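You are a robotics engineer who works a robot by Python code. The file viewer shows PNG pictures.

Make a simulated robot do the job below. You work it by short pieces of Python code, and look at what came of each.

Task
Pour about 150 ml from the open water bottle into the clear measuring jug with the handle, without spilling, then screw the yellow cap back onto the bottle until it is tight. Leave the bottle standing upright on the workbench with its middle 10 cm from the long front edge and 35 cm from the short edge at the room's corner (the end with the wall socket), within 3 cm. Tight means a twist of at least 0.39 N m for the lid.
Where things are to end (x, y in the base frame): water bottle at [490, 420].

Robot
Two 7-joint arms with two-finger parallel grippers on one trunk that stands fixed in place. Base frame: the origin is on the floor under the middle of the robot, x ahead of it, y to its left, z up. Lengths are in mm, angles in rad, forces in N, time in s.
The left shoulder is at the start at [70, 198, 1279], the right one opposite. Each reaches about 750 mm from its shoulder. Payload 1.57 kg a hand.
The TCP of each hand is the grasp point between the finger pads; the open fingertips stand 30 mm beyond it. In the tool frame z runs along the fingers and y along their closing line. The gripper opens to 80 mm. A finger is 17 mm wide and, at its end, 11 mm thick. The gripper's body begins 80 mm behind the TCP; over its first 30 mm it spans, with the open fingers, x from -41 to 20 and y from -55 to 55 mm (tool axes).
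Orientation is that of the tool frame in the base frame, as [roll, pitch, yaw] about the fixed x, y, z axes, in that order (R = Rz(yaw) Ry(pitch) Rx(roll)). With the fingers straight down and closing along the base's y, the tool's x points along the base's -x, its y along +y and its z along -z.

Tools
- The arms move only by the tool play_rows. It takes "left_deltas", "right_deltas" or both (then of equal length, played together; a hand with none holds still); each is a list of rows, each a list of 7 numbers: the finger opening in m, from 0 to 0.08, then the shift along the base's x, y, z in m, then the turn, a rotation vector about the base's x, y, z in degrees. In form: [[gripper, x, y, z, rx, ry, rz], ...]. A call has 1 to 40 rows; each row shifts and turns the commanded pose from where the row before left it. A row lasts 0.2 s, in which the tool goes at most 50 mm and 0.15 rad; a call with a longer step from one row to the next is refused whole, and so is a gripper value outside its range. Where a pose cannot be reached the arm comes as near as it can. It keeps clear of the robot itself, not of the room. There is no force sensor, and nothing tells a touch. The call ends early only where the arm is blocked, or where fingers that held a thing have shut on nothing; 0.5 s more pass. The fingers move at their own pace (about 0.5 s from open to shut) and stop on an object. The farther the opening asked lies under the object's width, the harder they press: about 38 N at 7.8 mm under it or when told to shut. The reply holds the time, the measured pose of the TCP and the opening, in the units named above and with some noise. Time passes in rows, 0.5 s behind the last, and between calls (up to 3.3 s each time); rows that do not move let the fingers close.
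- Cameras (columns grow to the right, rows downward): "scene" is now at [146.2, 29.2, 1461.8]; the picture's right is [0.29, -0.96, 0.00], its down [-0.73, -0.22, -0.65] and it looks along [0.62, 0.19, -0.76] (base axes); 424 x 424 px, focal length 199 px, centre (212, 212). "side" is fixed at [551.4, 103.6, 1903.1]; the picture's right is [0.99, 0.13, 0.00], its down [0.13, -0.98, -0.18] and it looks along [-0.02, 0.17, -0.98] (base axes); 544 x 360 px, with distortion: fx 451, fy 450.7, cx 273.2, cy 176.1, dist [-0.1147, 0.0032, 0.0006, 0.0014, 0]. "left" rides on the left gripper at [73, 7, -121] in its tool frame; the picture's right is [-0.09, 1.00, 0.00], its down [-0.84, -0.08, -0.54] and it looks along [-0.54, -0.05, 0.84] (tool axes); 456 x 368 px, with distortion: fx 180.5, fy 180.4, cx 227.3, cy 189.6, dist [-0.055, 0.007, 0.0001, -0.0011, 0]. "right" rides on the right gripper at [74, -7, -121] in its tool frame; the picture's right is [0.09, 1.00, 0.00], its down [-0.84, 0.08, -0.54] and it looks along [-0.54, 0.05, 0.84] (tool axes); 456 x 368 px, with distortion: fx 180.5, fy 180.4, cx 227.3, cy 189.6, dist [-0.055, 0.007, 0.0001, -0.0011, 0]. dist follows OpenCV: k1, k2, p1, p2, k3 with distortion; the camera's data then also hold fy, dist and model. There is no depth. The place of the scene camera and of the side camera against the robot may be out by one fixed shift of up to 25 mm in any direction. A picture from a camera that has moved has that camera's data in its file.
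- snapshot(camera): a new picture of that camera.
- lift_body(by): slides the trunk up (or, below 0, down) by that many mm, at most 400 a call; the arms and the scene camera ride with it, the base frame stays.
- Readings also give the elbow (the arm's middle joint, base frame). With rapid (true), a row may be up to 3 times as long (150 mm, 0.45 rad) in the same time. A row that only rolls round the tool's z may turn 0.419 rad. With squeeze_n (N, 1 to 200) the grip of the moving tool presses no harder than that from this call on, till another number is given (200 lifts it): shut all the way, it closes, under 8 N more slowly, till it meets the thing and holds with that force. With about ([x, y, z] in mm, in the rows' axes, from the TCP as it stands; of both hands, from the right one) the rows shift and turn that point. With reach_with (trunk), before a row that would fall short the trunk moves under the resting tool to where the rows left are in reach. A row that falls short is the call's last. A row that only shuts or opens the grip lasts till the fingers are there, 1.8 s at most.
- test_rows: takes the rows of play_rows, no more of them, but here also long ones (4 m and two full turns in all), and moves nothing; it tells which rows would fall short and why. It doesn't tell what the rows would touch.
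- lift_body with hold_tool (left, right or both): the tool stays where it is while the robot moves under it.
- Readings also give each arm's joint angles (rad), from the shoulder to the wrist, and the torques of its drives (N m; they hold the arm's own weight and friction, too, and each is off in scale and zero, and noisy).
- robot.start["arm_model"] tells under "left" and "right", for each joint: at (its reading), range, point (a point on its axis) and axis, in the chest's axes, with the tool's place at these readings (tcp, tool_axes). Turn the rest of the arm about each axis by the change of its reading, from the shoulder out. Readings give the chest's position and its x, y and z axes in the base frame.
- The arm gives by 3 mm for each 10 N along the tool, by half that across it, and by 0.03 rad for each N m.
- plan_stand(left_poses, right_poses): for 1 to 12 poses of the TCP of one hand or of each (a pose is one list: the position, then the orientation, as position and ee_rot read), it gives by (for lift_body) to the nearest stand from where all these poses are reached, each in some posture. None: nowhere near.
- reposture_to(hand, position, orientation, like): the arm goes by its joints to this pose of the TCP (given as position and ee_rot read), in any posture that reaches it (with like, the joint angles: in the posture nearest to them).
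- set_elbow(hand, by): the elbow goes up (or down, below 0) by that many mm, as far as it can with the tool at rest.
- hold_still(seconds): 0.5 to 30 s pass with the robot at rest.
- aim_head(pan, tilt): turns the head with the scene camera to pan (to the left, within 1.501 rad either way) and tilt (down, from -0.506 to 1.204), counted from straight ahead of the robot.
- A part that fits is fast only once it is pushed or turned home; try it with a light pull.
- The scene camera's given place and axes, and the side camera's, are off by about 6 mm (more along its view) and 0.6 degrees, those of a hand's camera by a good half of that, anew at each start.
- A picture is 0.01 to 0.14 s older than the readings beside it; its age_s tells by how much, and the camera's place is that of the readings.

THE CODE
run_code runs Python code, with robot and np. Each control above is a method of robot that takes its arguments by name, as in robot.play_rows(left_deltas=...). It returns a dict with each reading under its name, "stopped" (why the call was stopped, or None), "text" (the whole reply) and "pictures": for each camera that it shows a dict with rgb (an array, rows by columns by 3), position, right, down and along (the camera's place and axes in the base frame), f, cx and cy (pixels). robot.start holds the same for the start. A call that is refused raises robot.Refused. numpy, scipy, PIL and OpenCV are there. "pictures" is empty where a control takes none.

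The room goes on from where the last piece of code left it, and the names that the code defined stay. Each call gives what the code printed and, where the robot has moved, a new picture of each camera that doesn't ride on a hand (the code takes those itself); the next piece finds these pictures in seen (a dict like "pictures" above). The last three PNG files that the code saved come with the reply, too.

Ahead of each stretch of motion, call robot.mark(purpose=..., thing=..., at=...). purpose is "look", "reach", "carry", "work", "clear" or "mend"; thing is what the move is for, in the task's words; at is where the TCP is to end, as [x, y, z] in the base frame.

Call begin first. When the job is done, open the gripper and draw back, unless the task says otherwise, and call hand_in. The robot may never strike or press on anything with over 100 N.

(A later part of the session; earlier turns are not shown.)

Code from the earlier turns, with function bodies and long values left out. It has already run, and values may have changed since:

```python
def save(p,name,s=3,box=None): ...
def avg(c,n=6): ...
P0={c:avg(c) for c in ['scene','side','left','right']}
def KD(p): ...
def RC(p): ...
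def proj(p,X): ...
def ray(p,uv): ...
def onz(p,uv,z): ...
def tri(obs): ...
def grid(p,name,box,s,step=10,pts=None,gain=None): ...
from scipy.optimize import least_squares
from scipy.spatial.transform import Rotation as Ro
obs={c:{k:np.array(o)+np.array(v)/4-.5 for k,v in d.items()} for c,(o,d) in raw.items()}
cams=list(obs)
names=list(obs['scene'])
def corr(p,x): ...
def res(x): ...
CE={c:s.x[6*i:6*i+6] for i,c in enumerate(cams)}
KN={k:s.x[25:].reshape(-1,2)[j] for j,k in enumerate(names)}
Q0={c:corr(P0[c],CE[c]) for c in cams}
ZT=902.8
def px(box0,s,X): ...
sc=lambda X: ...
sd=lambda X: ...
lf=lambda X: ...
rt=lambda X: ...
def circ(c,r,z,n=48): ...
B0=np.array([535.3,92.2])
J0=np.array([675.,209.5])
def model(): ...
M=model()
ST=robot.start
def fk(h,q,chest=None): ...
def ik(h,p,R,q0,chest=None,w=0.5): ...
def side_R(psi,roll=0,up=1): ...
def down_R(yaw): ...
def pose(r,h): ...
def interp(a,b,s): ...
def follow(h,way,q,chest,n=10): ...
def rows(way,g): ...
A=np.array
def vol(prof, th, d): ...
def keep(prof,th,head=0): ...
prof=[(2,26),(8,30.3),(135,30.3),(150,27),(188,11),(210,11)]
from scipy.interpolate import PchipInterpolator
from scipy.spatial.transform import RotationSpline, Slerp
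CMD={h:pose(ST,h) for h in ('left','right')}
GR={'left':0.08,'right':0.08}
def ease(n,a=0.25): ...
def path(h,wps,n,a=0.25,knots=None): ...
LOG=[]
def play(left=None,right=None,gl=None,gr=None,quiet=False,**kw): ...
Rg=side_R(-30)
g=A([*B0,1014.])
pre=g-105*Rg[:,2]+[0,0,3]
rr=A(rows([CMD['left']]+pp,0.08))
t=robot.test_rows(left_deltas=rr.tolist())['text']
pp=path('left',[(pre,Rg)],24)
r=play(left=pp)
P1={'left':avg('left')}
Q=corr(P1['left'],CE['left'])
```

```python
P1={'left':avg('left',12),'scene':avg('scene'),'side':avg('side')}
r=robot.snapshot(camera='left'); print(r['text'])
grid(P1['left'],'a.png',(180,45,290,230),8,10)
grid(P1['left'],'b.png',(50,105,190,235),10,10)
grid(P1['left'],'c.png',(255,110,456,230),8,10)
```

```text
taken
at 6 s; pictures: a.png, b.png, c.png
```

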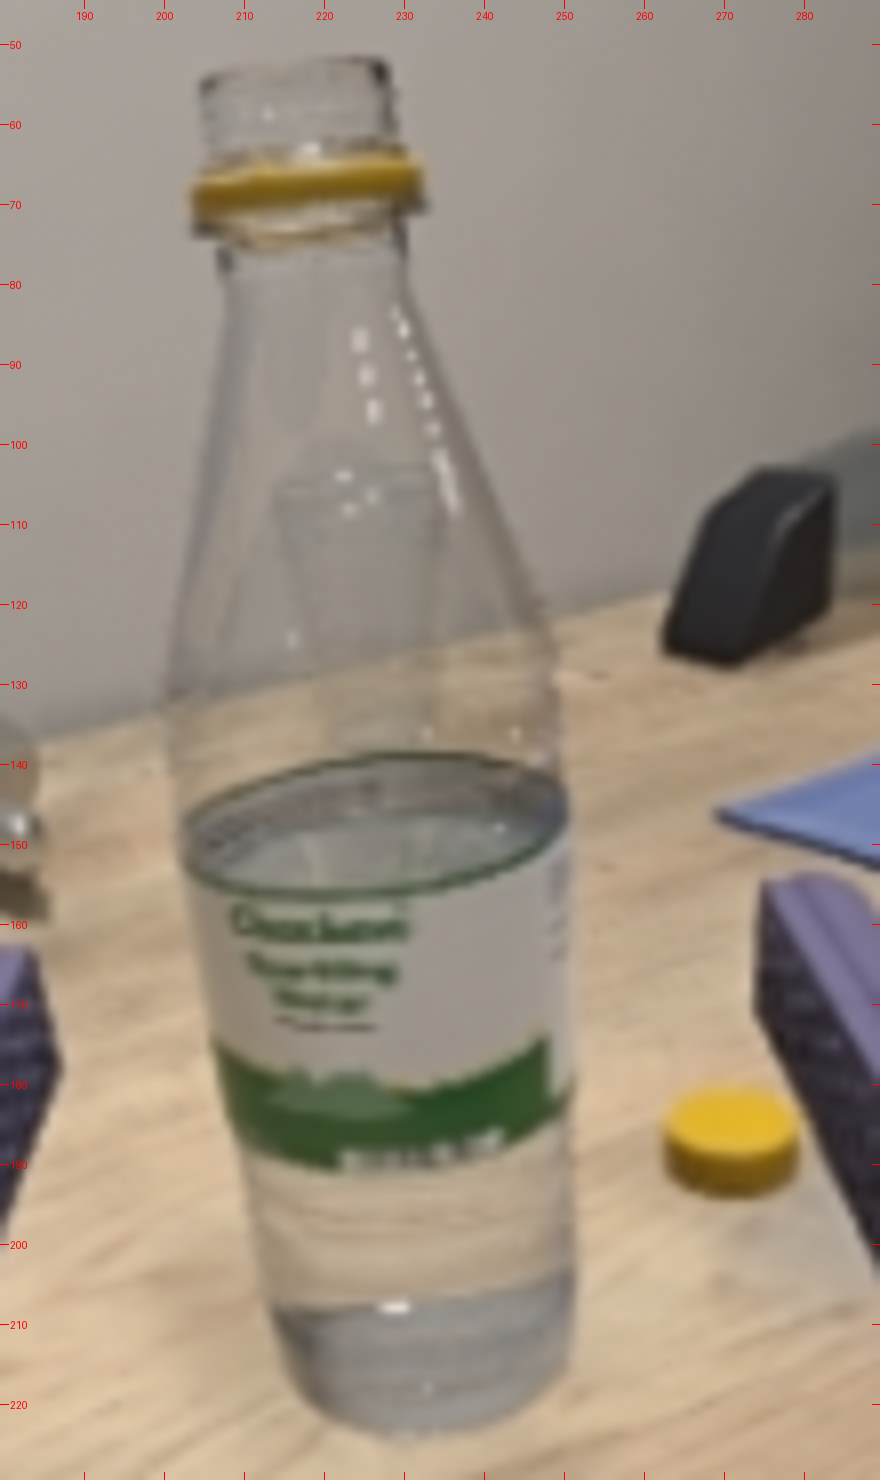

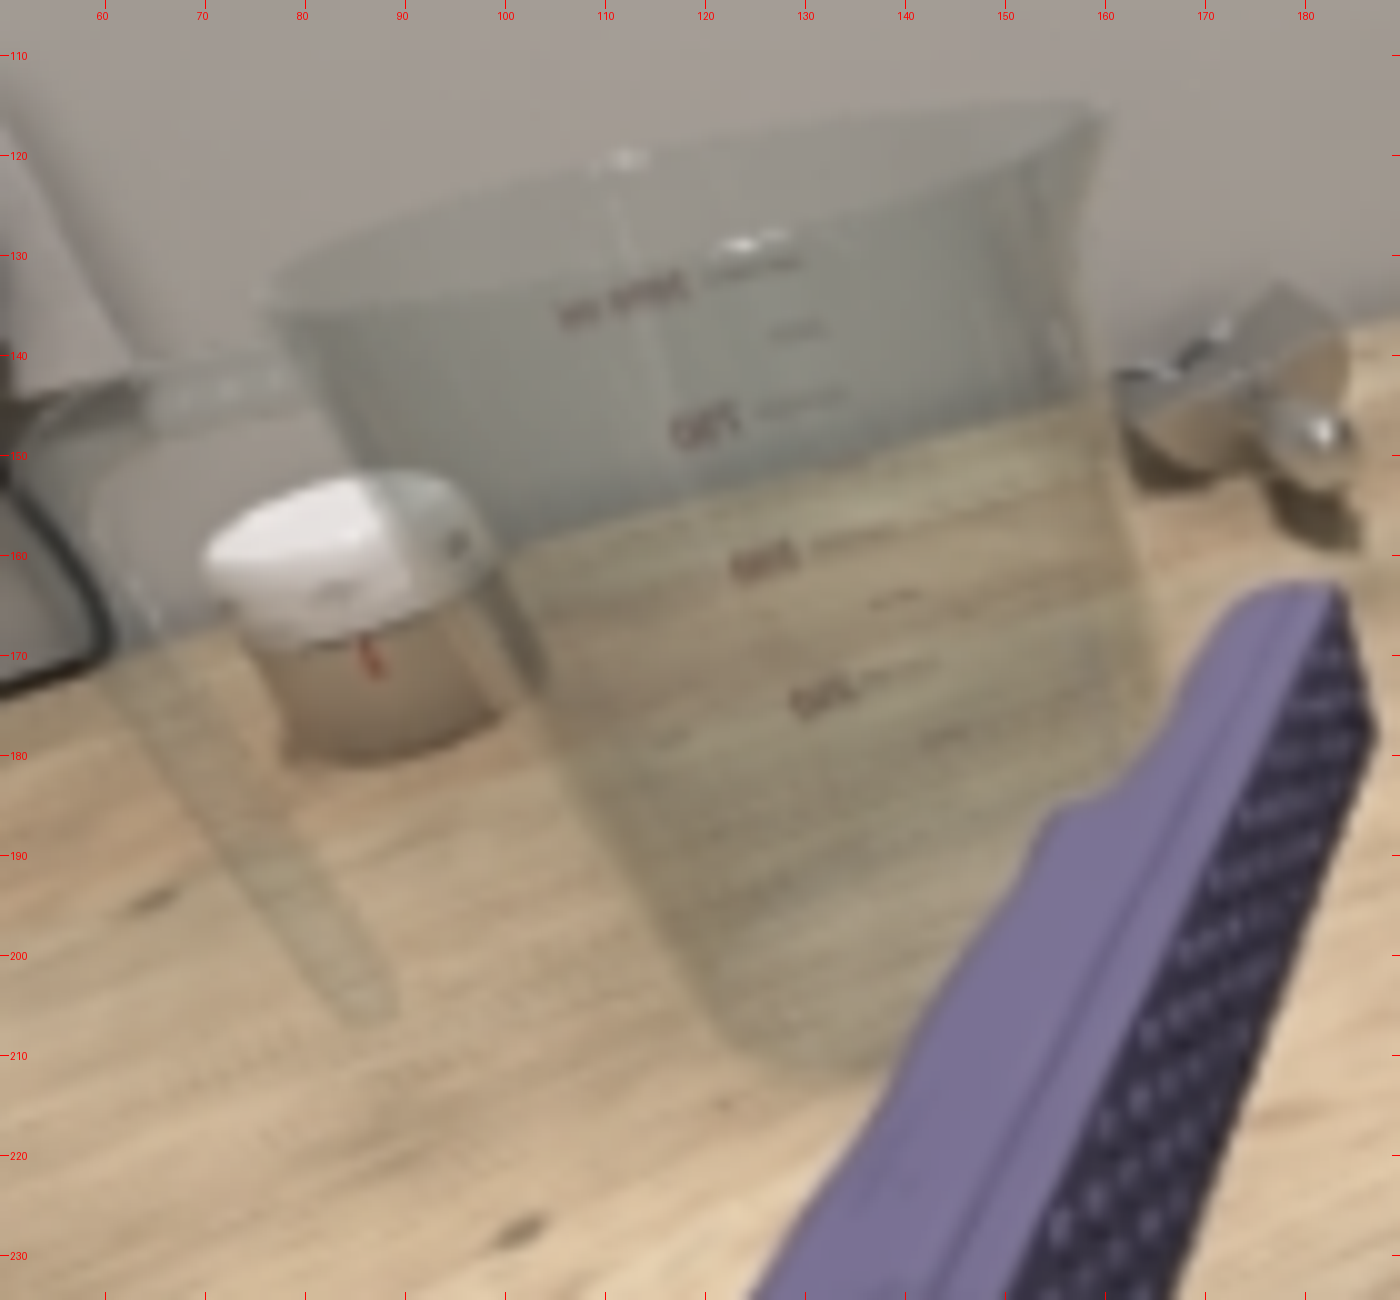

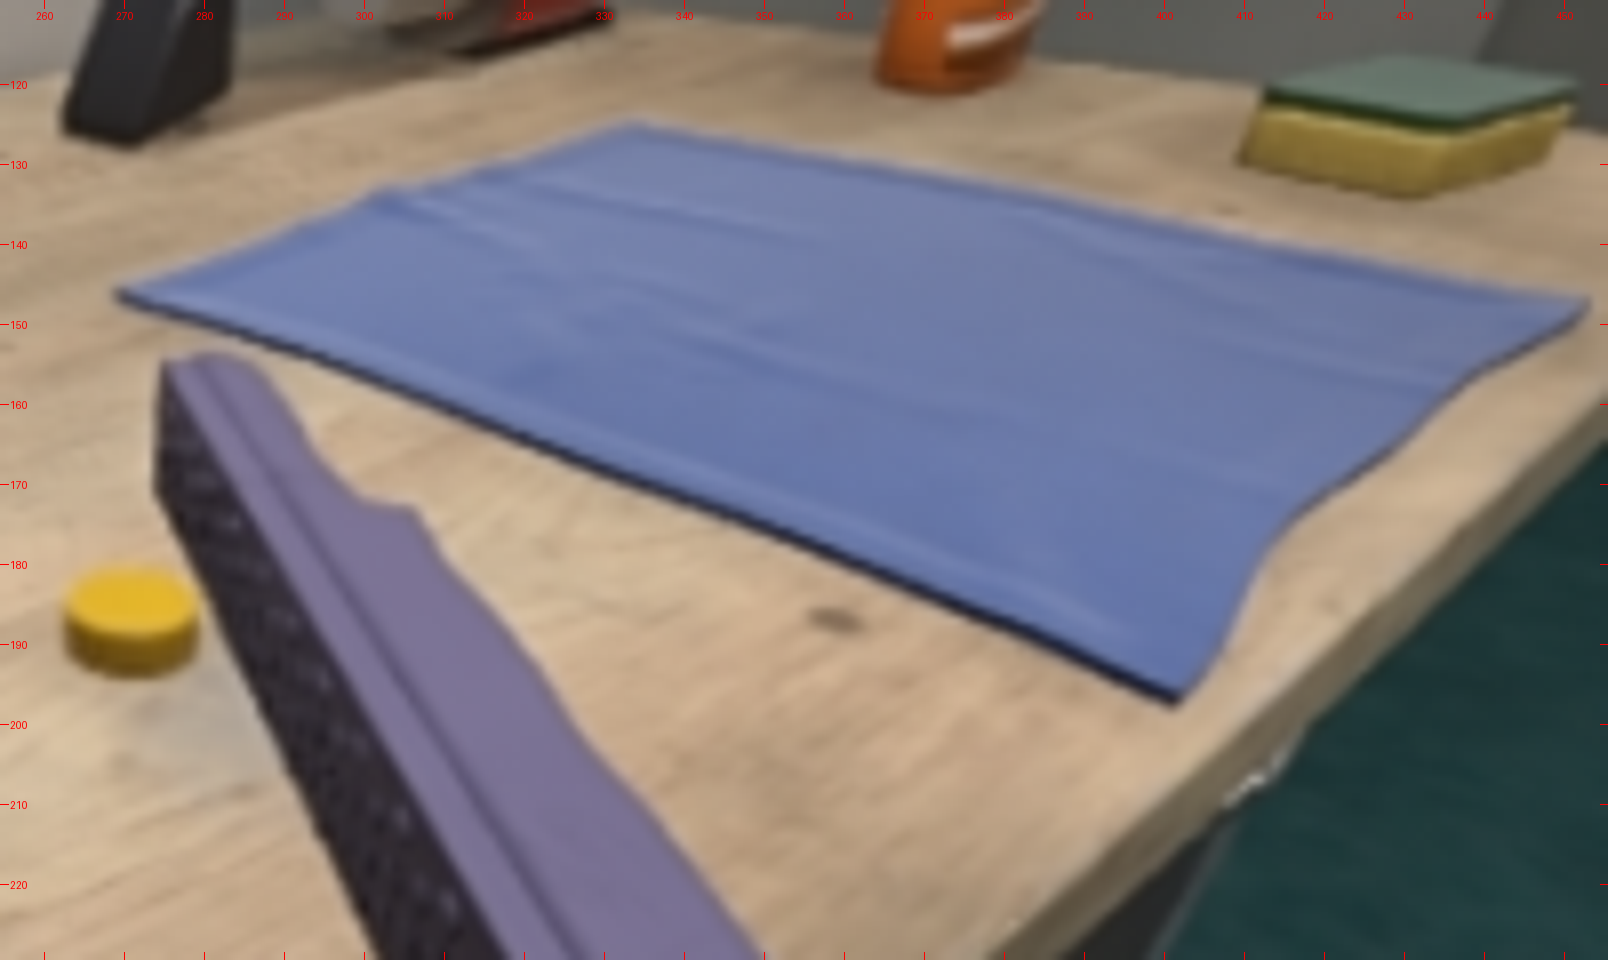

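```python
la=lambda X:px((180,45),8,X); lb=lambda X:px((50,105),10,X); lc=lambda X:px((255,110),8,X)
VIEWS=[(c,P0[c],dict(obs[c])) for c in cams]
VIEWS[0][2].update(cap=sc((1011,1070)),mouth=sc((733,497)),ring=sc((732,536)))
VIEWS[1][2].update(cap=sd((213,1229)),mouth=sd((192,885)),ring=sd((192,885)))
VIEWS[2][2].update(cap=lf((62,156)))
VIEWS[3][2].update(cap=rt((1085,143)),mouth=rt((1380,439)),ring=rt((1374,416)))
VIEWS.append(('left',P1['left'],dict(t1=lc((112,291)),t2=lc((1180,697)),t3=lc((637,119)),E=lc((835,620)),cap=lc((132,600)),F=lb((520,1232)),mouth=la((294,73)),ring=la((307,187)))))
free=['cap','mouth','ring']
def BA():
    global CE,ZT,FP,QV,KN
    nv=len(VIEWS)
    def unpack(x):
        ce={c:x[6*i:6*i+6] for i,c in enumerate(cams)}; z=x[24]; n=25+2*len(names)
        pts={k:np.r_[x[25+2*j:27+2*j],z+(2 if k[0]=='t' else 0)] for j,k in enumerate(names)}
        pts.update({k:x[n+3*j:n+3*j+3] for j,k in enumerate(free)}); ve=x[n+3*len(free):].reshape(nv,6)
        return ce,z,pts,ve
    def f(x):
        ce,z,pts,ve=unpack(x); r=[]
        for (c,p,o),e in zip(VIEWS,ve):
            q=corr(p,ce[c]+e); r+=list(((proj(q,[pts[k] for k in o])-A(list(o.values())))/0.3).ravel()); r+=list(e[:3]/0.5)+list(e[3:]/0.0012)
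        for i,c in enumerate(cams): r+=list(ce[c][:3]/(14 if i<2 else 2.5))+list(ce[c][3:]/(0.008 if i<2 else 0.005))
        return A(r)
    x0=np.r_[np.zeros(24),902,A([KN[k][:2] for k in names]).ravel(),[548,0,914,535,92,1112,535,92,1100],np.zeros(6*nv)]
    s=least_squares(f,x0,x_scale='jac',loss='soft_l1'); CE,ZT,FP,ve=unpack(s.x)
    print('cost',s.cost,'ZT',ZT,np.sqrt(np.linalg.inv(s.jac.T@s.jac)[24,24])); 
    for c in cams: print(c,np.round(CE[c],4))
    for k in free: print(k,FP[k].round(1))
    QV=[corr(p,CE[c]+e) for (c,p,o),e in zip(VIEWS,ve)]
np.set_printoptions(suppress=True,precision=3)
BA()
B0=(FP['mouth'][:2]+FP['ring'][:2])/2
def axis_hr(q,uv,o,ax=A([0,0,1.])):
    d=ray(q,uv); n=np.cross(d,ax); n/=np.linalg.norm(n); w=q['position']-o
    t,h=np.linalg.lstsq(np.c_[d,-ax],-w,rcond=None)[0]; return round(float(h),1),round(float(w@n),1)
o=A([*B0,ZT]);q=QV[4]
for X in [(199,85),(389,62),(204,150),(398,130),(191,200),(423,175),(217,265),(408,250),(222,310),(412,295),(212,400),(452,385),(196,500),(500,485),(178,600),(540,580),(165,700),(560,660),(168,760),(565,730),(180,850),(571,810),(212,1040),(576,1000),(245,1200),(577,1180),(268,1320),(576,1300)]:
    print(X,axis_hr(q,la(X),o))
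def cyl(q,uv,o,r,ax=A([0,0,1.])):
    d=ray(q,uv); w=q['position']-o; dp=d-ax*(d@ax); wp=w-ax*(w@ax)
    ts=np.sort(np.roots([dp@dp,2*dp@wp,wp@wp-r*r]).real); return [w+t*d for t in ts]
for nm,X in [('lab top far',(390,758)),('lab top near',(380,893)),('water far',(390,815)),('lab bot near',(400,1170)),('base',(420,1438))]: print(nm,[v[2].round(1) for v in cyl(q,la(X),o,30.5)])
grid(P1['left'],'a.png',(195,125,258,170),22,10,gain=(130,2.2))
```

```text
cost 18.877658811350486 ZT 901.9446237008844 2.1958479375566027
scene [  3.48    2.123 -10.459  -0.01    0.001   0.   ]
side [ 2.338  5.266  4.748 -0.001 -0.008 -0.002]
left [-0.213 -0.685  0.2    0.006  0.    -0.003]
right [ 0.455 -0.368  0.122 -0.008  0.005 -0.002]
cap [549.1   0.  913.2]
mouth [ 536.    91.7 1113.3]
ring [ 536.1   91.5 1100.7]
(199, 85) (211.3, -12.3)
(389, 62) (211.4, 12.2)
(204, 150) (204.2, -12.8)
(398, 130) (203.9, 12.7)
(191, 200) (198.7, -15.3)
(423, 175) (198.5, 15.5)
(217, 265) (190.9, -13.1)
(408, 250) (190.1, 12.7)
(222, 310) (185.5, -13.3)
(412, 295) (184.7, 12.7)
(212, 400) (174.6, -16.4)
(452, 385) (173.0, 17.3)
(196, 500) (161.9, -20.7)
(500, 485) (159.5, 23.2)
(178, 600) (148.7, -25.6)
(540, 580) (146.0, 28.3)
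(165, 700) (134.6, -30.0)
(560, 660) (134.2, 30.8)
(168, 760) (125.5, -31.1)
(565, 730) (123.4, 31.2)
(180, 850) (110.9, -31.8)
(571, 810) (110.5, 31.7)
(212, 1040) (76.4, -32.2)
(576, 1000) (76.5, 31.5)
(245, 1200) (42.5, -31.6)
(577, 1180) (39.1, 30.7)
(268, 1320) (13.8, -31.4)
(576, 1300) (10.5, 29.8)
lab top far [np.float64(130.0), np.float64(111.3)]
lab top near [np.float64(110.5), np.float64(85.6)]
water far [np.float64(121.9), np.float64(100.7)]
lab bot near [np.float64(62.6), np.float64(22.8)]
base [np.float64(3.1), np.float64(-54.7)]
at 6 s; pictures: a.png
```

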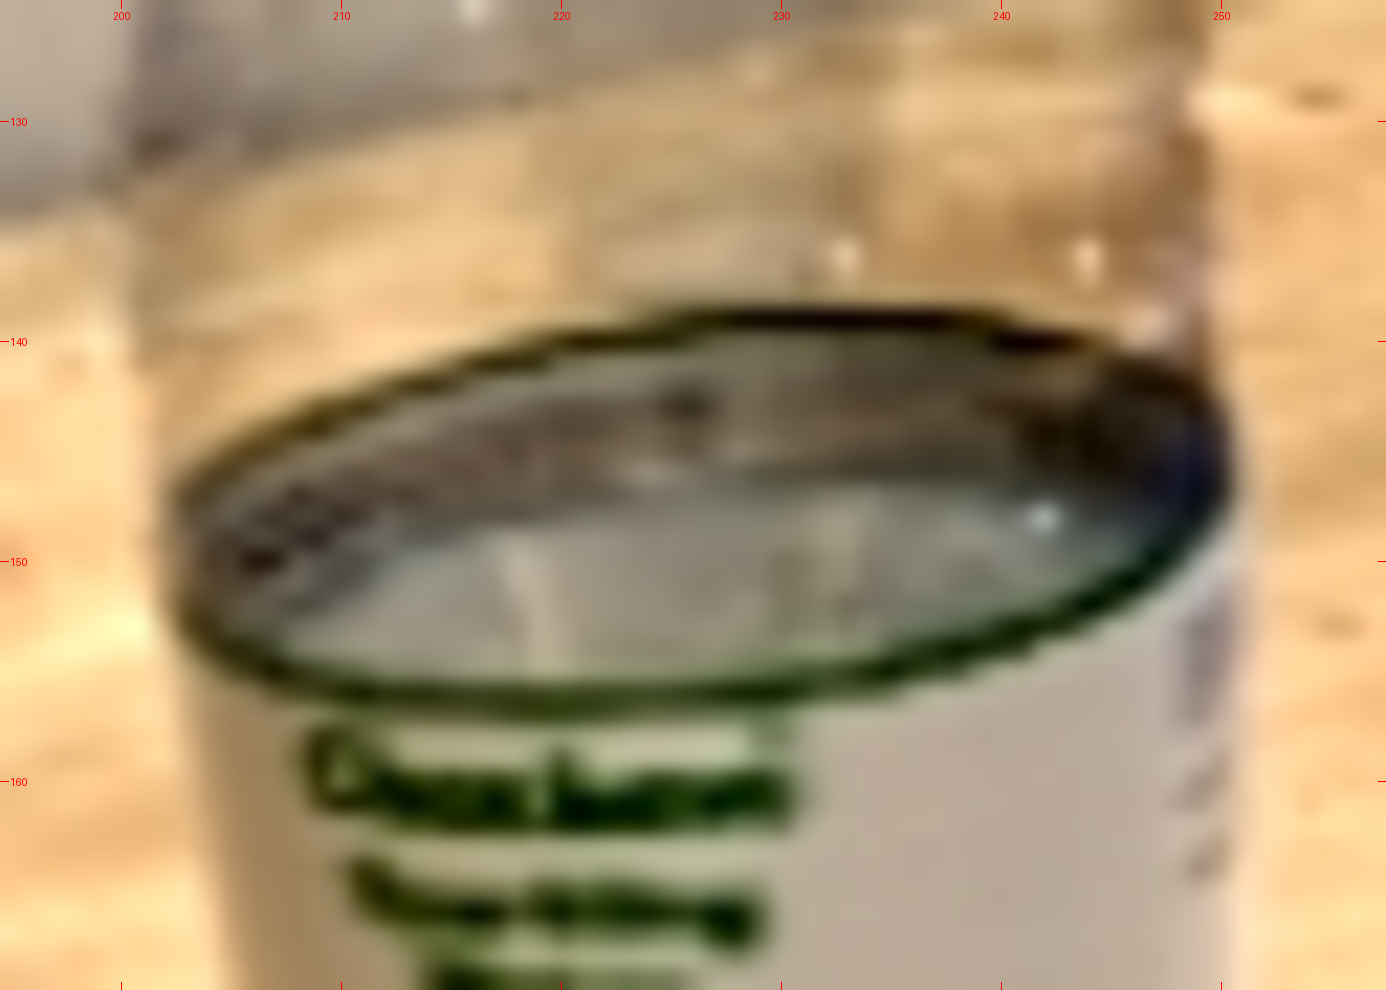

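```python
def rebase(h,r=None): CMD[h]=pose(r or LOG[-1],h)
rebase('left')
g=A([*B0,ZT+111])
pp=path('left',[(g,Rg)],8,0.35)
r=play(left=pp+[pp[-1]],gl=[0.08]*8+[0.0],squeeze_n=22)
P2={'left':avg('left',12)}
Q=corr(P2['left'],CE['left'])
PROF=[(0,26),(3,29.5),(10,31),(40,31.4),(110,31.4),(124,31.2),(134.5,30.4),(147,27),(161,22),(174,16.8),(185,13),(190,12.8),(204,12.7),(211.3,12.3)]
def bmodel(c,z): return np.vstack([circ(c,r_,z+h_) for h_,r_ in [(62,31.6),(111,31.6),(100.7,30.7),(198.6,15.4),(211.3,12.4)]])
grid(P2['left'],'a.png',(130,0,330,270),5,10,proj(Q,bmodel(B0,ZT)))
grid(P2['left'],'b.png',(130,0,330,270),5,10)
```

```text
left t 9.7 pos [ 537.4   93.  1012.9] err [ 1.3  1.4 -0. ] [-0.1   0.38  0.23] w 59.8 
  q [-0.154, 0.171, -0.202, 1.957, 1.073, -0.333, 2.236] tq [5.84, -0.31, 1.56, 6.54, -0.14, 0.72, -0.04]
at 10 s; pictures: scene, side, a.png, b.png
```

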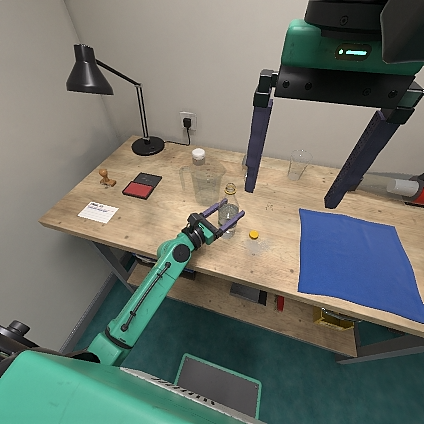

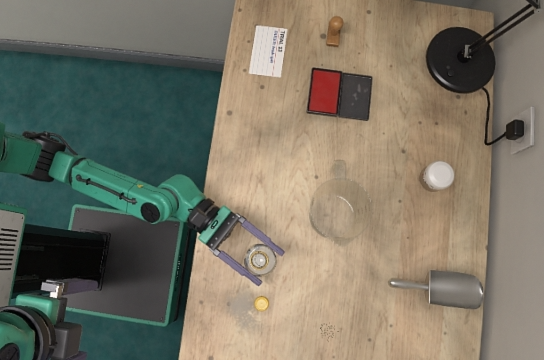

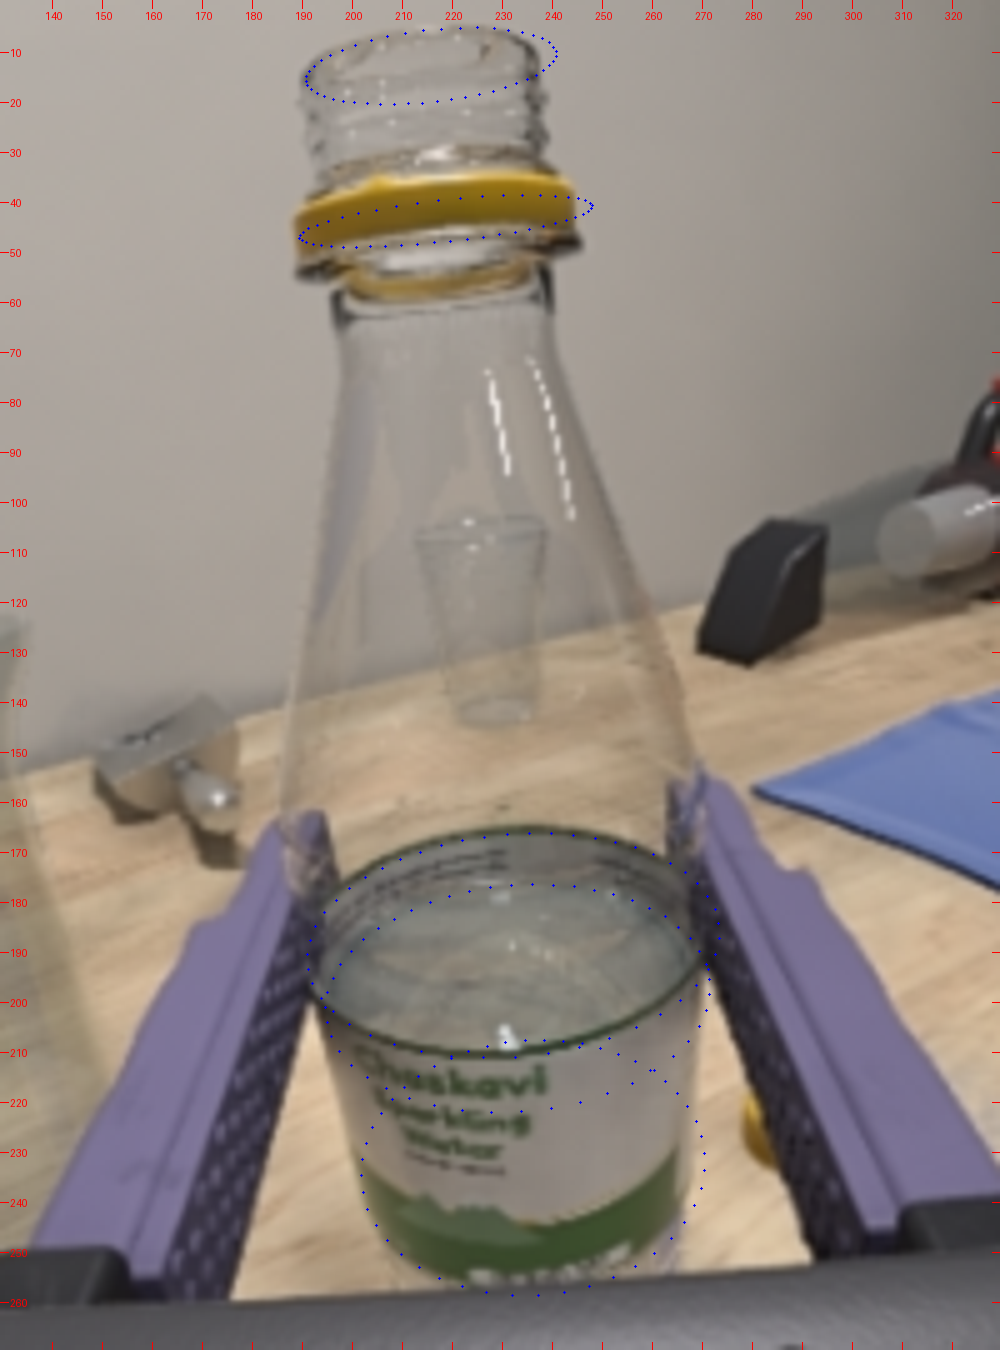

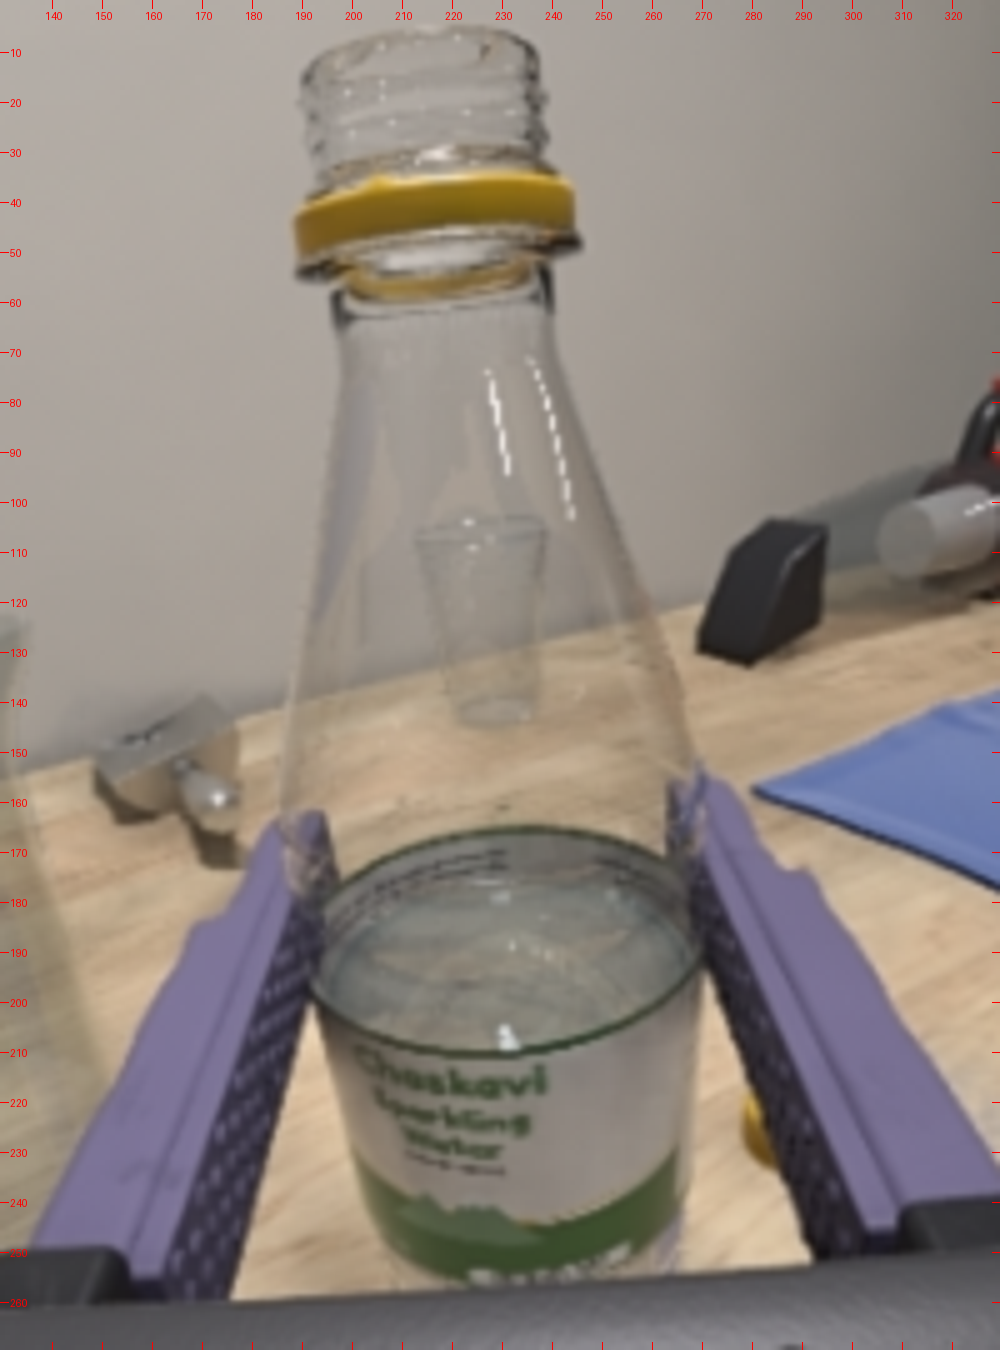

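```python
pG,RG=pose(LOG[-1],'left')
Qs,Qd,Ql0,Qr0,Ql1=QV
rimobs=[(Qd,sd(X)) for X in [(850,226),(930,241),(1002,279),(1045,324),(1085,405),(1097,500),(1030,648),(880,708),(728,684),(650,608),(610,515),(630,358),(700,272)]]
rimobs+=[(Ql1,lb(X)) for X in [(625,160),(738,243),(266,300),(400,220),(400,312),(850,117),(900,205)]]
rimobs+=[(Qs,sc(X)) for X in [(435,160),(444,413),(580,190)]]
def cres(x,ob,n=720):
    C=circ(x[:2],x[3],x[2],n); out=[]
    for q,uv in ob:
        pr=proj(q,C); i=np.argmin(np.linalg.norm(pr-uv,axis=1)); t=pr[(i+1)%n]-pr[i-1]; t/=np.linalg.norm(t); e=uv-pr[i]; out.append(t[0]*e[1]-t[1]*e[0])
    return A(out)
s=least_squares(cres,[676,209,1046,58],args=(rimobs,),diff_step=1e-4); print(s.x,s.fun.round(1))
J0=s.x[:2]; JZ=s.x[2]; JR=s.x[3]
oj=A([*J0,ZT])
for X in [(280,335),(370,470),(540,730),(700,1000),(1075,260),(1105,430),(1155,660)]: print(X,axis_hr(Ql1,lb(X),oj))
for nm,X,rr_ in [('1000',(755,268),57),('875',(798,330),56),('750',(802,402),54.5),('500',(852,540),52),('375',(895,600),50.5),('250',(900,670),49),('125',(945,738),47.5)]: print(nm,[v.round(1) for v in cyl(Ql1,lb(X),oj,rr_)])
print('handle',[onz(Qd,sd(X),1028).round() for X in [(790,82),(880,85),(795,220),(885,220)]], axis_hr(Ql1,lb((150,368)),oj), axis_hr(Ql1,lb((20,440)),oj))
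print('spout',onz(Qd,sd((865,768)),JZ))
IN=[(2,26)]+[(h+(2 if h<4 else 0),r_-0.7) for h,r_ in PROF[1:-3]]+[(190,11),(211.3,10.9)]
V0=vol(IN,0,100.7);print(V0,vol(IN,0,211))
for th in range(76,94,1): print(th,round(V0-keep(IN,th)),end='; ')
```

```text
[ 677.288  207.586 1046.319   58.699] [-0.  -0.   0.2  0.1 -0.1  0.1  0.3 -1.   0.3  0.   0.1  0.1  0.2 -0.3
 -0.2 -0.9 -0.2  0.5  0.1  0.4  0.3  0.1  0.5]
(280, 335) (138.7, -57.2)
(370, 470) (116.9, -54.8)
(540, 730) (69.3, -50.5)
(700, 1000) (10.9, -47.9)
(1075, 260) (122.2, 57.0)
(1105, 430) (92.3, 53.6)
(1155, 660) (46.7, 50.0)
1000 [array([-56.4,  -8.3, 140.8]), array([ 56.5,  -7.6, 121. ])]
875 [array([-55. , -10.6, 131.2]), array([ 54.9, -10.9, 108.4])]
750 [array([-54. ,  -7.7, 121.3]), array([54.1, -6.9, 95.2])]
500 [array([-51.5,  -7.2,  99.3]), array([51.6, -6.2, 66.8])]
375 [array([-49.5,  -9.8,  87.8]), array([49.5, -9.8, 52.9])]
250 [array([-48.5,  -6.7,  76.3]), array([48.7, -5.7, 38.4])]
125 [array([-46.6,  -9.3,  62.2]), array([46.6, -9.1, 21.6])]
handle [array([ 655.,  304., 1028.]), array([ 677.,  306., 1028.]), array([ 660.,  269., 1028.]), array([ 682.,  272., 1028.])] (139.4, -73.4) (135.7, -90.9)
spout [ 687.663  137.759 1046.319]
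288.2317284540981 474.1165817011217
76 -108; 77 -97; 78 -83; 79 -68; 80 -49; 81 -30; 82 -9; 83 12; 84 34; 85 56; 86 78; 87 100; 88 122; 89 144; 90 165; 91 185; 92 204; 93 222;
at 10 s; pictures: none, as the robot has not moved
```

```python
PSI=38; m=side_R(PSI)[:,1]
LIP=A([100.3,12.3,1.0])
lipW=A([*J0,JZ+26])-23*m
def pourpose(th,lip=None):
    R=side_R(PSI,th); return (lipW if lip is None else lip)-R@LIP,R
jug=np.vstack([circ(J0,47+12*h/144,ZT+h,90) for h in np.linspace(0,144,30)]+[A([[x,y,z] for x in (655,666,680) for y in np.linspace(265,308,10) for z in np.linspace(940,1042,12)])])
hs=np.linspace(0,211.3,60); an=np.linspace(0,2*np.pi,24,endpoint=False)
bot=A([[h-111,np.interp(h,*zip(*PROF))*np.cos(a),np.interp(h,*zip(*PROF))*np.sin(a)] for h in hs for a in an])
fing=A([[x,y,z] for x in (-9,9) for y in (-45,-30,30,45) for z in np.linspace(-80,30,20)]+[[x,y,z] for x in (-45,0,45,95) for y in (-60,0,60) for z in (-80,-110,-160)])
from scipy.spatial import cKDTree
T=cKDTree(jug)
def clear(pp): return [(round(T.query(p+bot@R.T)[0].min()),round(T.query(p+fing@R.T)[0].min()),round((p+bot@R.T)[:,2].min()-ZT)) for p,R in pp]
rebase('left')
wps=[(A([532,105,1043.]),side_R(-27)),(A([520,215,1060.]),side_R(5)),(A([555,310,1060.]),side_R(32,22)),pourpose(72,lipW+[0,0,10])]
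ppL=path('left',wps,30,0.25,knots=[0,0.12,0.38,0.66,1])
print(clear(ppL)); print(clear([pourpose(t) for t in (78,82,86,90,94)])); print(pourpose(72),pourpose(89))
rr=A(rows([CMD['left']]+ppL,0.0)); print(np.linalg.norm(rr[:,1:4],axis=1).max(),np.radians(np.linalg.norm(rr[:,4:],axis=1).max()))
C0=FP['cap'][:2]
YC=100
rebase('right')
ppR=path('right',[(A([420,-45,1230.]),down_R(40)),(A([*C0,ZT+30+45]),down_R(YC))],30,0.3,knots=[0,0.45,1])
print(robot.test_rows(left_deltas=rr.tolist(),right_deltas=rows([CMD['right']]+ppR,0.05))['text'])
print([round(np.linalg.norm(a[0]-b[0])) for a,b in zip(ppL,ppR)])
def camat(h,ps):
    p0,R0=pose(ST,h); c=corr(P0[h],CE[h]); q=dict(c); D=ps[1]@R0.T
    q['position']=ps[0]+D@(c['position']-p0)
    for k in ('right','down','along'): q[k]=D@c[k]
    return q
grid(P0['right'],'a.png',(0,0,456,368),2,20,proj(camat('right',ppR[-1]),np.vstack([circ(J0,48,ZT),circ(J0,48,ZT+25),circ(J0,58,JZ),circ(C0,15,ZT+12)])))
```

```text
[(92, 71, 1), (92, 71, 5), (92, 70, 11), (90, 69, 19), (89, 67, 27), (87, 64, 32), (82, 60, 36), (77, 57, 39), (71, 57, 43), (68, 63, 45), (67, 69, 46), (67, 68, 47), (68, 62, 46), (68, 55, 45), (70, 51, 44), (71, 49, 44), (72, 49, 44), (71, 50, 45), (68, 49, 46), (62, 46, 48), (56, 41, 52), (51, 37, 57), (44, 32, 63), (38, 28, 70), (32, 25, 77), (26, 22, 84), (21, 19, 91), (18, 18, 96), (15, 17, 99), (15, 16, 100)]
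[(12, 20, 110), (15, 22, 124), (18, 24, 138), (21, 26, 151), (24, 28, 158)]
(array([ 601.271,  303.259, 1053.023]), array([[ 0.586,  0.19 ,  0.788],
       [-0.749, -0.244,  0.616],
       [ 0.309, -0.951,  0.   ]])) (array([ 600.466,  304.289, 1082.867]), array([[ 0.616,  0.011,  0.788],
       [-0.788, -0.014,  0.616],
       [ 0.017, -1.   ,  0.   ]]))
0.021173091639981465 0.10525331613314758
left hand would fall short: row 11, 12, 13, 14, 15, 16, 17, 18, 19 (row 11: the arm would meet the robot's body; short by 20.0 mm and 0.087 rad; another posture of the arm reaches the last pose; with reach_with the robot looks for a place from which the rows are in reach)
[394, 389, 380, 370, 359, 350, 342, 337, 336, 337, 340, 343, 347, 354, 362, 369, 374, 374, 369, 361, 353, 345, 339, 333, 328, 325, 322, 321, 320, 320]
at 10 s; pictures: scene, side, a.png
```

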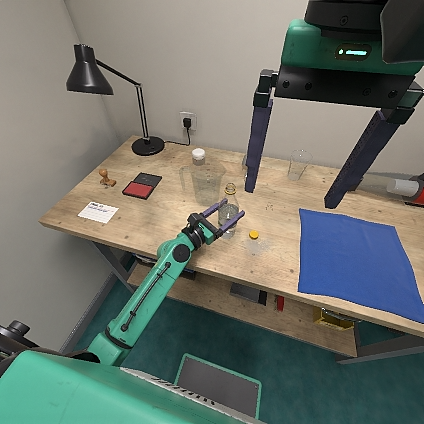

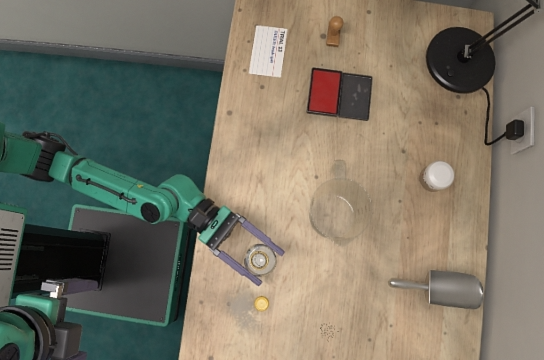

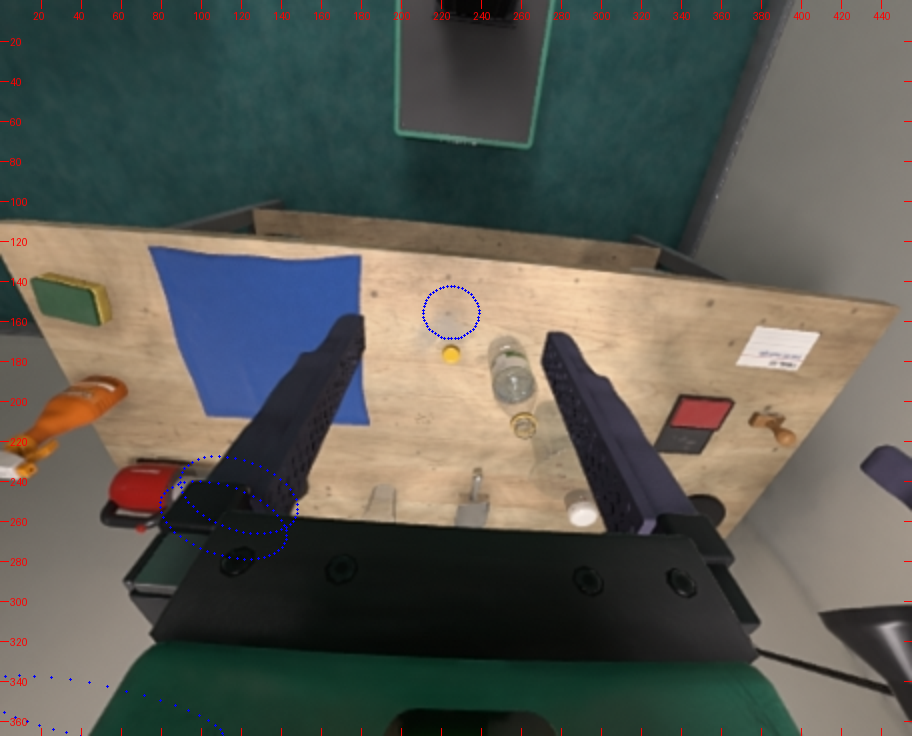

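```python
YC=124
ppR=path('right',[(A([420,-45,1230.]),down_R(50)),(A([*C0,ZT+30+45]),down_R(YC))],30,0.3,knots=[0,0.45,1])
opts={}
for nm,(w2,w3) in {'a':((A([530,225,1065.]),side_R(-15)),(A([570,318,1062.]),side_R(15,22))),
                   'b':((A([535,225,1065.]),side_R(-8)),(A([565,318,1062.]),side_R(24,22))),
                   'c':((A([535,225,1065.]),side_R(-20)),(A([570,330,1062.]),side_R(5,22)))}.items():
    wps=[(A([534,105,1043.]),side_R(-29)),w2,w3,pourpose(72,lipW+[0,0,10])]
    pl=path('left',wps,30,0.25,knots=[0,0.12,0.38,0.66,1]); opts[nm]=pl
    print(nm,np.min(clear(pl)[4:],0),robot.test_rows(left_deltas=rows([CMD['left']]+pl+[pourpose(80),pourpose(95)],0.),right_deltas=rows([CMD['right']]+ppR+ppR[-1:]*2,0.05))['text'])
grid(P0['right'],'a.png',(0,0,456,368),2,20,proj(camat('right',ppR[-1]),np.vstack([circ(J0,48,ZT),circ(J0,48,ZT+25),circ(C0,15,ZT+12)])))
```

```text
a [15 16 26] left hand would fall short: row 19, 20, 21, 22, 23, 24, 25, 26, 27, 28, 29, 30, 31, 32 (row 19: the arm would meet the robot's body; short by 3.0 mm and 0.052 rad; another posture of the arm reaches the last pose; with reach_with the robot looks for a place from which the rows are in reach)
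b [15 16 26] left hand would fall short: row 16, 17, 18, 19, 20, 21, 22, 23, 24, 25, 26, 27, 28, 29, 30, 31, 32 (row 16: the arm would meet the robot's body; short by 7.0 mm and 0.035 rad; another posture of the arm reaches the last pose; with reach_with the robot looks for a place from which the rows are in reach)
c [15 16 26] left hand would fall short: row 22, 23, 24, 25, 26, 27, 28, 29, 30, 31, 32 (row 22: the arm would meet the robot's body; short by 2.0 mm and 0.07 rad; another posture of the arm reaches the last pose; with reach_with the robot looks for a place from which the rows are in reach)
at 10 s; pictures: scene, side, a.png
```

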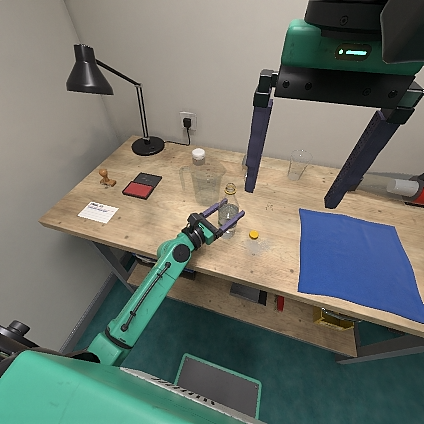

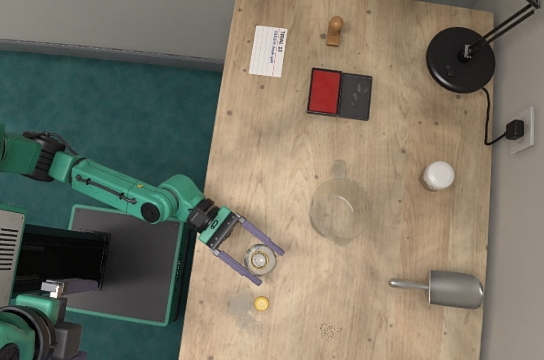

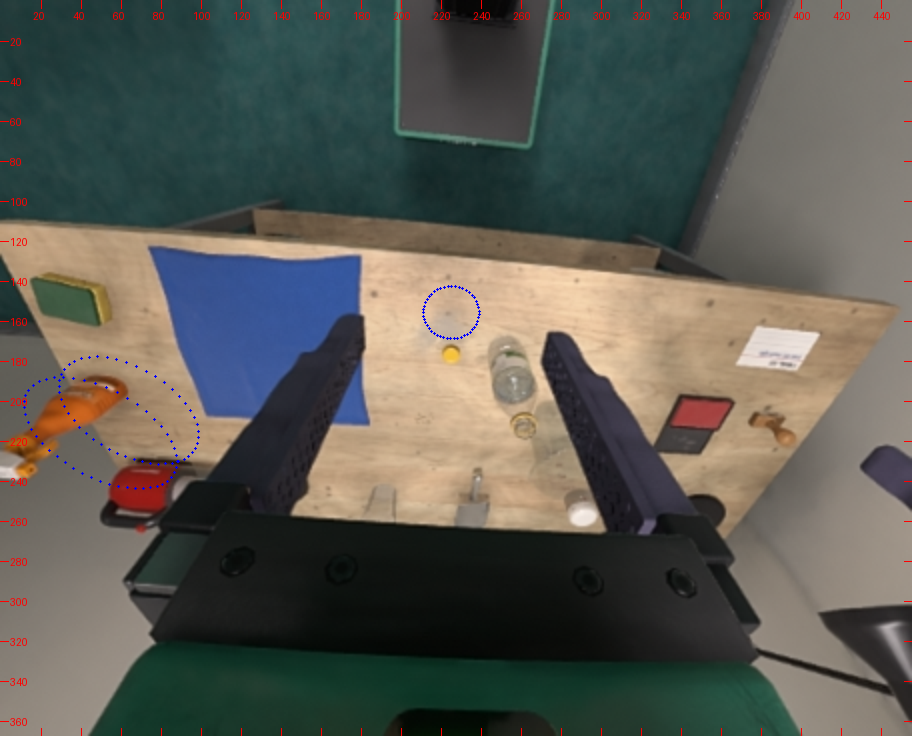

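```python
q0=A(LOG[-1]['left_joint angles']); print(LOG[-1]['left_elbow'],LOG[-1]['chest position'])
for z in (1045,1080,1100,1120):
  for p1,p2 in ((-25,5),(-15,10)):
    wps=[(A([534,110,(1013+z)/2+8]),side_R(p1)),(A([530,220,z]),side_R(p2)),(A([562,315,(z+1063)/2]),side_R(30,22)),pourpose(72,lipW+[0,0,10])]
    pl=path('left',wps,30,0.25,knots=[0,0.15,0.40,0.68,1]); opts[(z,p1)]=pl
    print(z,p1,robot.test_rows(left_deltas=rows([CMD['left']]+pl+[pourpose(80),pourpose(95)],0.))['text'][:230])
    follow('left',[CMD['left']]+wps,q0,None)
```

```text
[59.4, 236.2, 1029.5] [2.5, -0.4, 1278.9]
1045 -25 left hand would fall short: row 11, 12, 13, 14, 15, 16, 17, 18, 19, 20, 21, 22, 23, 24, 25, 26, 27, 28, 29, 30, 31, 32 (row 11: the arm would meet the robot's body; short by 11.0 mm and 0.035 rad; another posture of the arm reache
[ 534.  110. 1037.] [-0.2   0.03 -0.13  2.05  0.85 -0.4   2.33] 0.0 elbow [  48.  202. 1029.]
[ 530  220 1045] [-0.23 -0.4   0.05  2.05  0.24 -0.24  2.53] 0.0 elbow [  45.  102. 1048.]
[ 562.  315. 1054.] [ 0.09 -0.4   0.34  1.73 -0.66 -0.14  3.  ] 43.0 elbow [ 119.  109. 1049.]
[ 601.  303. 1063.] [ 0.24 -0.39  0.29  1.51 -1.57 -0.4   3.  ] 46.6 elbow [ 152.  111. 1058.]
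1045 -15 left hand would fall short: row 8, 9, 10, 11, 12, 13, 14, 15, 16, 17, 18, 19, 20, 21, 22, 23, 24, 25, 26, 27, 28, 29, 30, 31, 32 (row 8: the arm would meet the robot's body; short by 7.0 mm and 0.035 rad; another posture of the ar
[ 534.  110. 1037.] [-0.25 -0.26 -0.12  2.04  0.59 -0.36  2.3 ] 0.0 elbow [  38.  132. 1039.]
[ 530  220 1045] [-0.23 -0.4   0.03  1.94 -0.25 -0.1   3.  ] 9.0 elbow [  46.  101. 1048.]
[ 562.  315. 1054.] [ 0.09 -0.4   0.34  1.73 -0.66 -0.14  3.  ] 43.0 elbow [ 119.  109. 1049.]
[ 601.  303. 1063.] [ 0.24 -0.39  0.29  1.51 -1.57 -0.4   3.  ] 46.6 elbow [ 152.  111. 1058.]
1080 -25 left hand would fall short: row 11, 12, 13, 14, 15, 16, 17, 18, 19, 20, 21, 22, 23, 24, 25, 26, 27, 28, 29, 30, 31, 32 (row 11: the arm would meet the robot's body; short by 10.0 mm and 0.035 rad; another posture of the arm reache
[ 534.  110. 1054.] [-0.2  -0.01 -0.12  2.09  0.78 -0.46  2.38] 0.0 elbow [  49.  192. 1029.]
[ 530  220 1080] [-0.22 -0.4   0.    2.11  0.02 -0.31  2.73] 0.0 elbow [  48.  100. 1048.]
[ 562.  315. 1072.] [ 0.1  -0.4   0.31  1.78 -0.68 -0.2   3.  ] 40.1 elbow [ 120.  108. 1049.]
[ 601.  303. 1063.] [ 0.24 -0.39  0.29  1.51 -1.57 -0.4   3.  ] 43.6 elbow [ 152.  111. 1058.]
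1080 -15 left hand would fall short: row 8, 9, 10, 11, 12, 13, 14, 15, 16, 17, 18, 19, 20, 21, 22, 23, 24, 25, 26, 27, 28, 29, 30, 31, 32 (row 8: the arm would meet the robot's body; short by 16.0 mm and 0.07 rad; another posture of the ar
[ 534.  110. 1054.] [-0.25 -0.3  -0.12  2.09  0.52 -0.42  2.34] 0.0 elbow [  40.  122. 1041.]
[ 530  220 1080] [-0.22 -0.4  -0.01  2.04 -0.26 -0.22  3.  ] 10.6 elbow [  49.  100. 1048.]
[ 562.  315. 1072.] [ 0.1  -0.4   0.31  1.78 -0.68 -0.2   3.  ] 40.1 elbow [ 120.  108. 1049.]
[ 601.  303. 1063.] [ 0.24 -0.39  0.29  1.51 -1.57 -0.4   3.  ] 43.6 elbow [ 152.  111. 1058.]
1100 -25 left hand would fall short: row 11, 12, 13, 14, 15, 16, 17, 18, 19, 20, 21, 22, 23, 24, 25, 26, 27, 28, 29, 30, 31, 32 (row 11: the arm would meet the robot's body; short by 11.0 mm and 0.035 rad; another posture of the arm reache
[ 534.  110. 1064.] [-0.19 -0.03 -0.12  2.12  0.74 -0.49  2.41] 0.0 elbow [  50.  187. 1029.]
[ 530  220 1100] [-0.2  -0.4  -0.02  2.15 -0.05 -0.36  2.8 ] 0.0 elbow [  52.  100. 1048.]
[ 562.  315. 1082.] [ 0.1  -0.4   0.29  1.8  -0.68 -0.24  3.  ] 38.3 elbow [ 121.  108. 1050.]
[ 601.  303. 1063.] [ 0.24 -0.39  0.29  1.51 -1.57 -0.4   3.  ] 42.3 elbow [ 152.  111. 1058.]
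1100 -15 left hand would fall short: row 8, 9, 10, 11, 12, 13, 14, 15, 16, 17, 18, 19, 20, 21, 22, 23, 24, 25, 26, 27, 28, 29, 30, 31, 32 (row 8: the arm would meet the robot's body; short by 17.0 mm and 0.07 rad; another posture of the ar
[ 534.  110. 1064.] [-0.24 -0.32 -0.12  2.11  0.48 -0.44  2.36] 0.0 elbow [  41.  117. 1043.]
[ 530  220 1100] [-0.2  -0.4  -0.03  2.1  -0.28 -0.29  3.  ] 11.3 elbow [  52.  100. 1048.]
[ 562.  315. 1082.] [ 0.1  -0.4   0.29  1.8  -0.68 -0.24  3.  ] 38.3 elbow [ 121.  108. 1050.]
[ 601.  303. 1063.] [ 0.24 -0.39  0.29  1.51 -1.57 -0.4   3.  ] 42.3 elbow [ 152.  111. 1058.]
1120 -25 left hand would fall short: row 11, 12, 13, 14, 15, 16, 17, 18, 19, 20, 21, 22, 23, 24, 25, 26, 27, 28, 29, 30, 31, 32 (row 11: the arm would meet the robot's body; short by 11.0 mm and 0.035 rad; another posture of the arm reache
[ 534.  110. 1074.] [-0.19 -0.05 -0.12  2.14  0.7  -0.52  2.44] 0.0 elbow [  52.  183. 1029.]
[ 530  220 1120] [-0.18 -0.4  -0.04  2.19 -0.11 -0.42  2.84] 0.0 elbow [  57.   99. 1048.]
[ 562.  315. 1092.] [ 0.11 -0.4   0.28  1.82 -0.69 -0.27  3.  ] 36.5 elbow [ 122.  107. 1050.]
[ 601.  303. 1063.] [ 0.24 -0.39  0.29  1.51 -1.57 -0.4   3.  ] 41.8 elbow [ 152.  111. 1058.]
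1120 -15 left hand would fall short: row 8, 9, 10, 11, 12, 13, 14, 15, 16, 17, 18, 19, 20, 21, 22, 23, 24, 25, 26, 27, 28, 29, 30, 31, 32 (row 8: the arm would meet the robot's body; short by 17.0 mm and 0.07 rad; another posture of the ar
[ 534.  110. 1074.] [-0.24 -0.33 -0.13  2.14  0.44 -0.47  2.38] 0.0 elbow [  43.  113. 1044.]
[ 530  220 1120] [-0.18 -0.4  -0.04  2.15 -0.29 -0.37  3.  ] 12.0 elbow [  57.   99. 1048.]
[ 562.  315. 1092.] [ 0.11 -0.4   0.28  1.82 -0.69 -0.27  3.  ] 36.5 elbow [ 122.  107. 1050.]
[ 601.  303. 1063.] [ 0.24 -0.39  0.29  1.51 -1.57 -0.4   3.  ] 41.8 elbow [ 152.  111. 1058.]
at 10 s; pictures: scene, side
```

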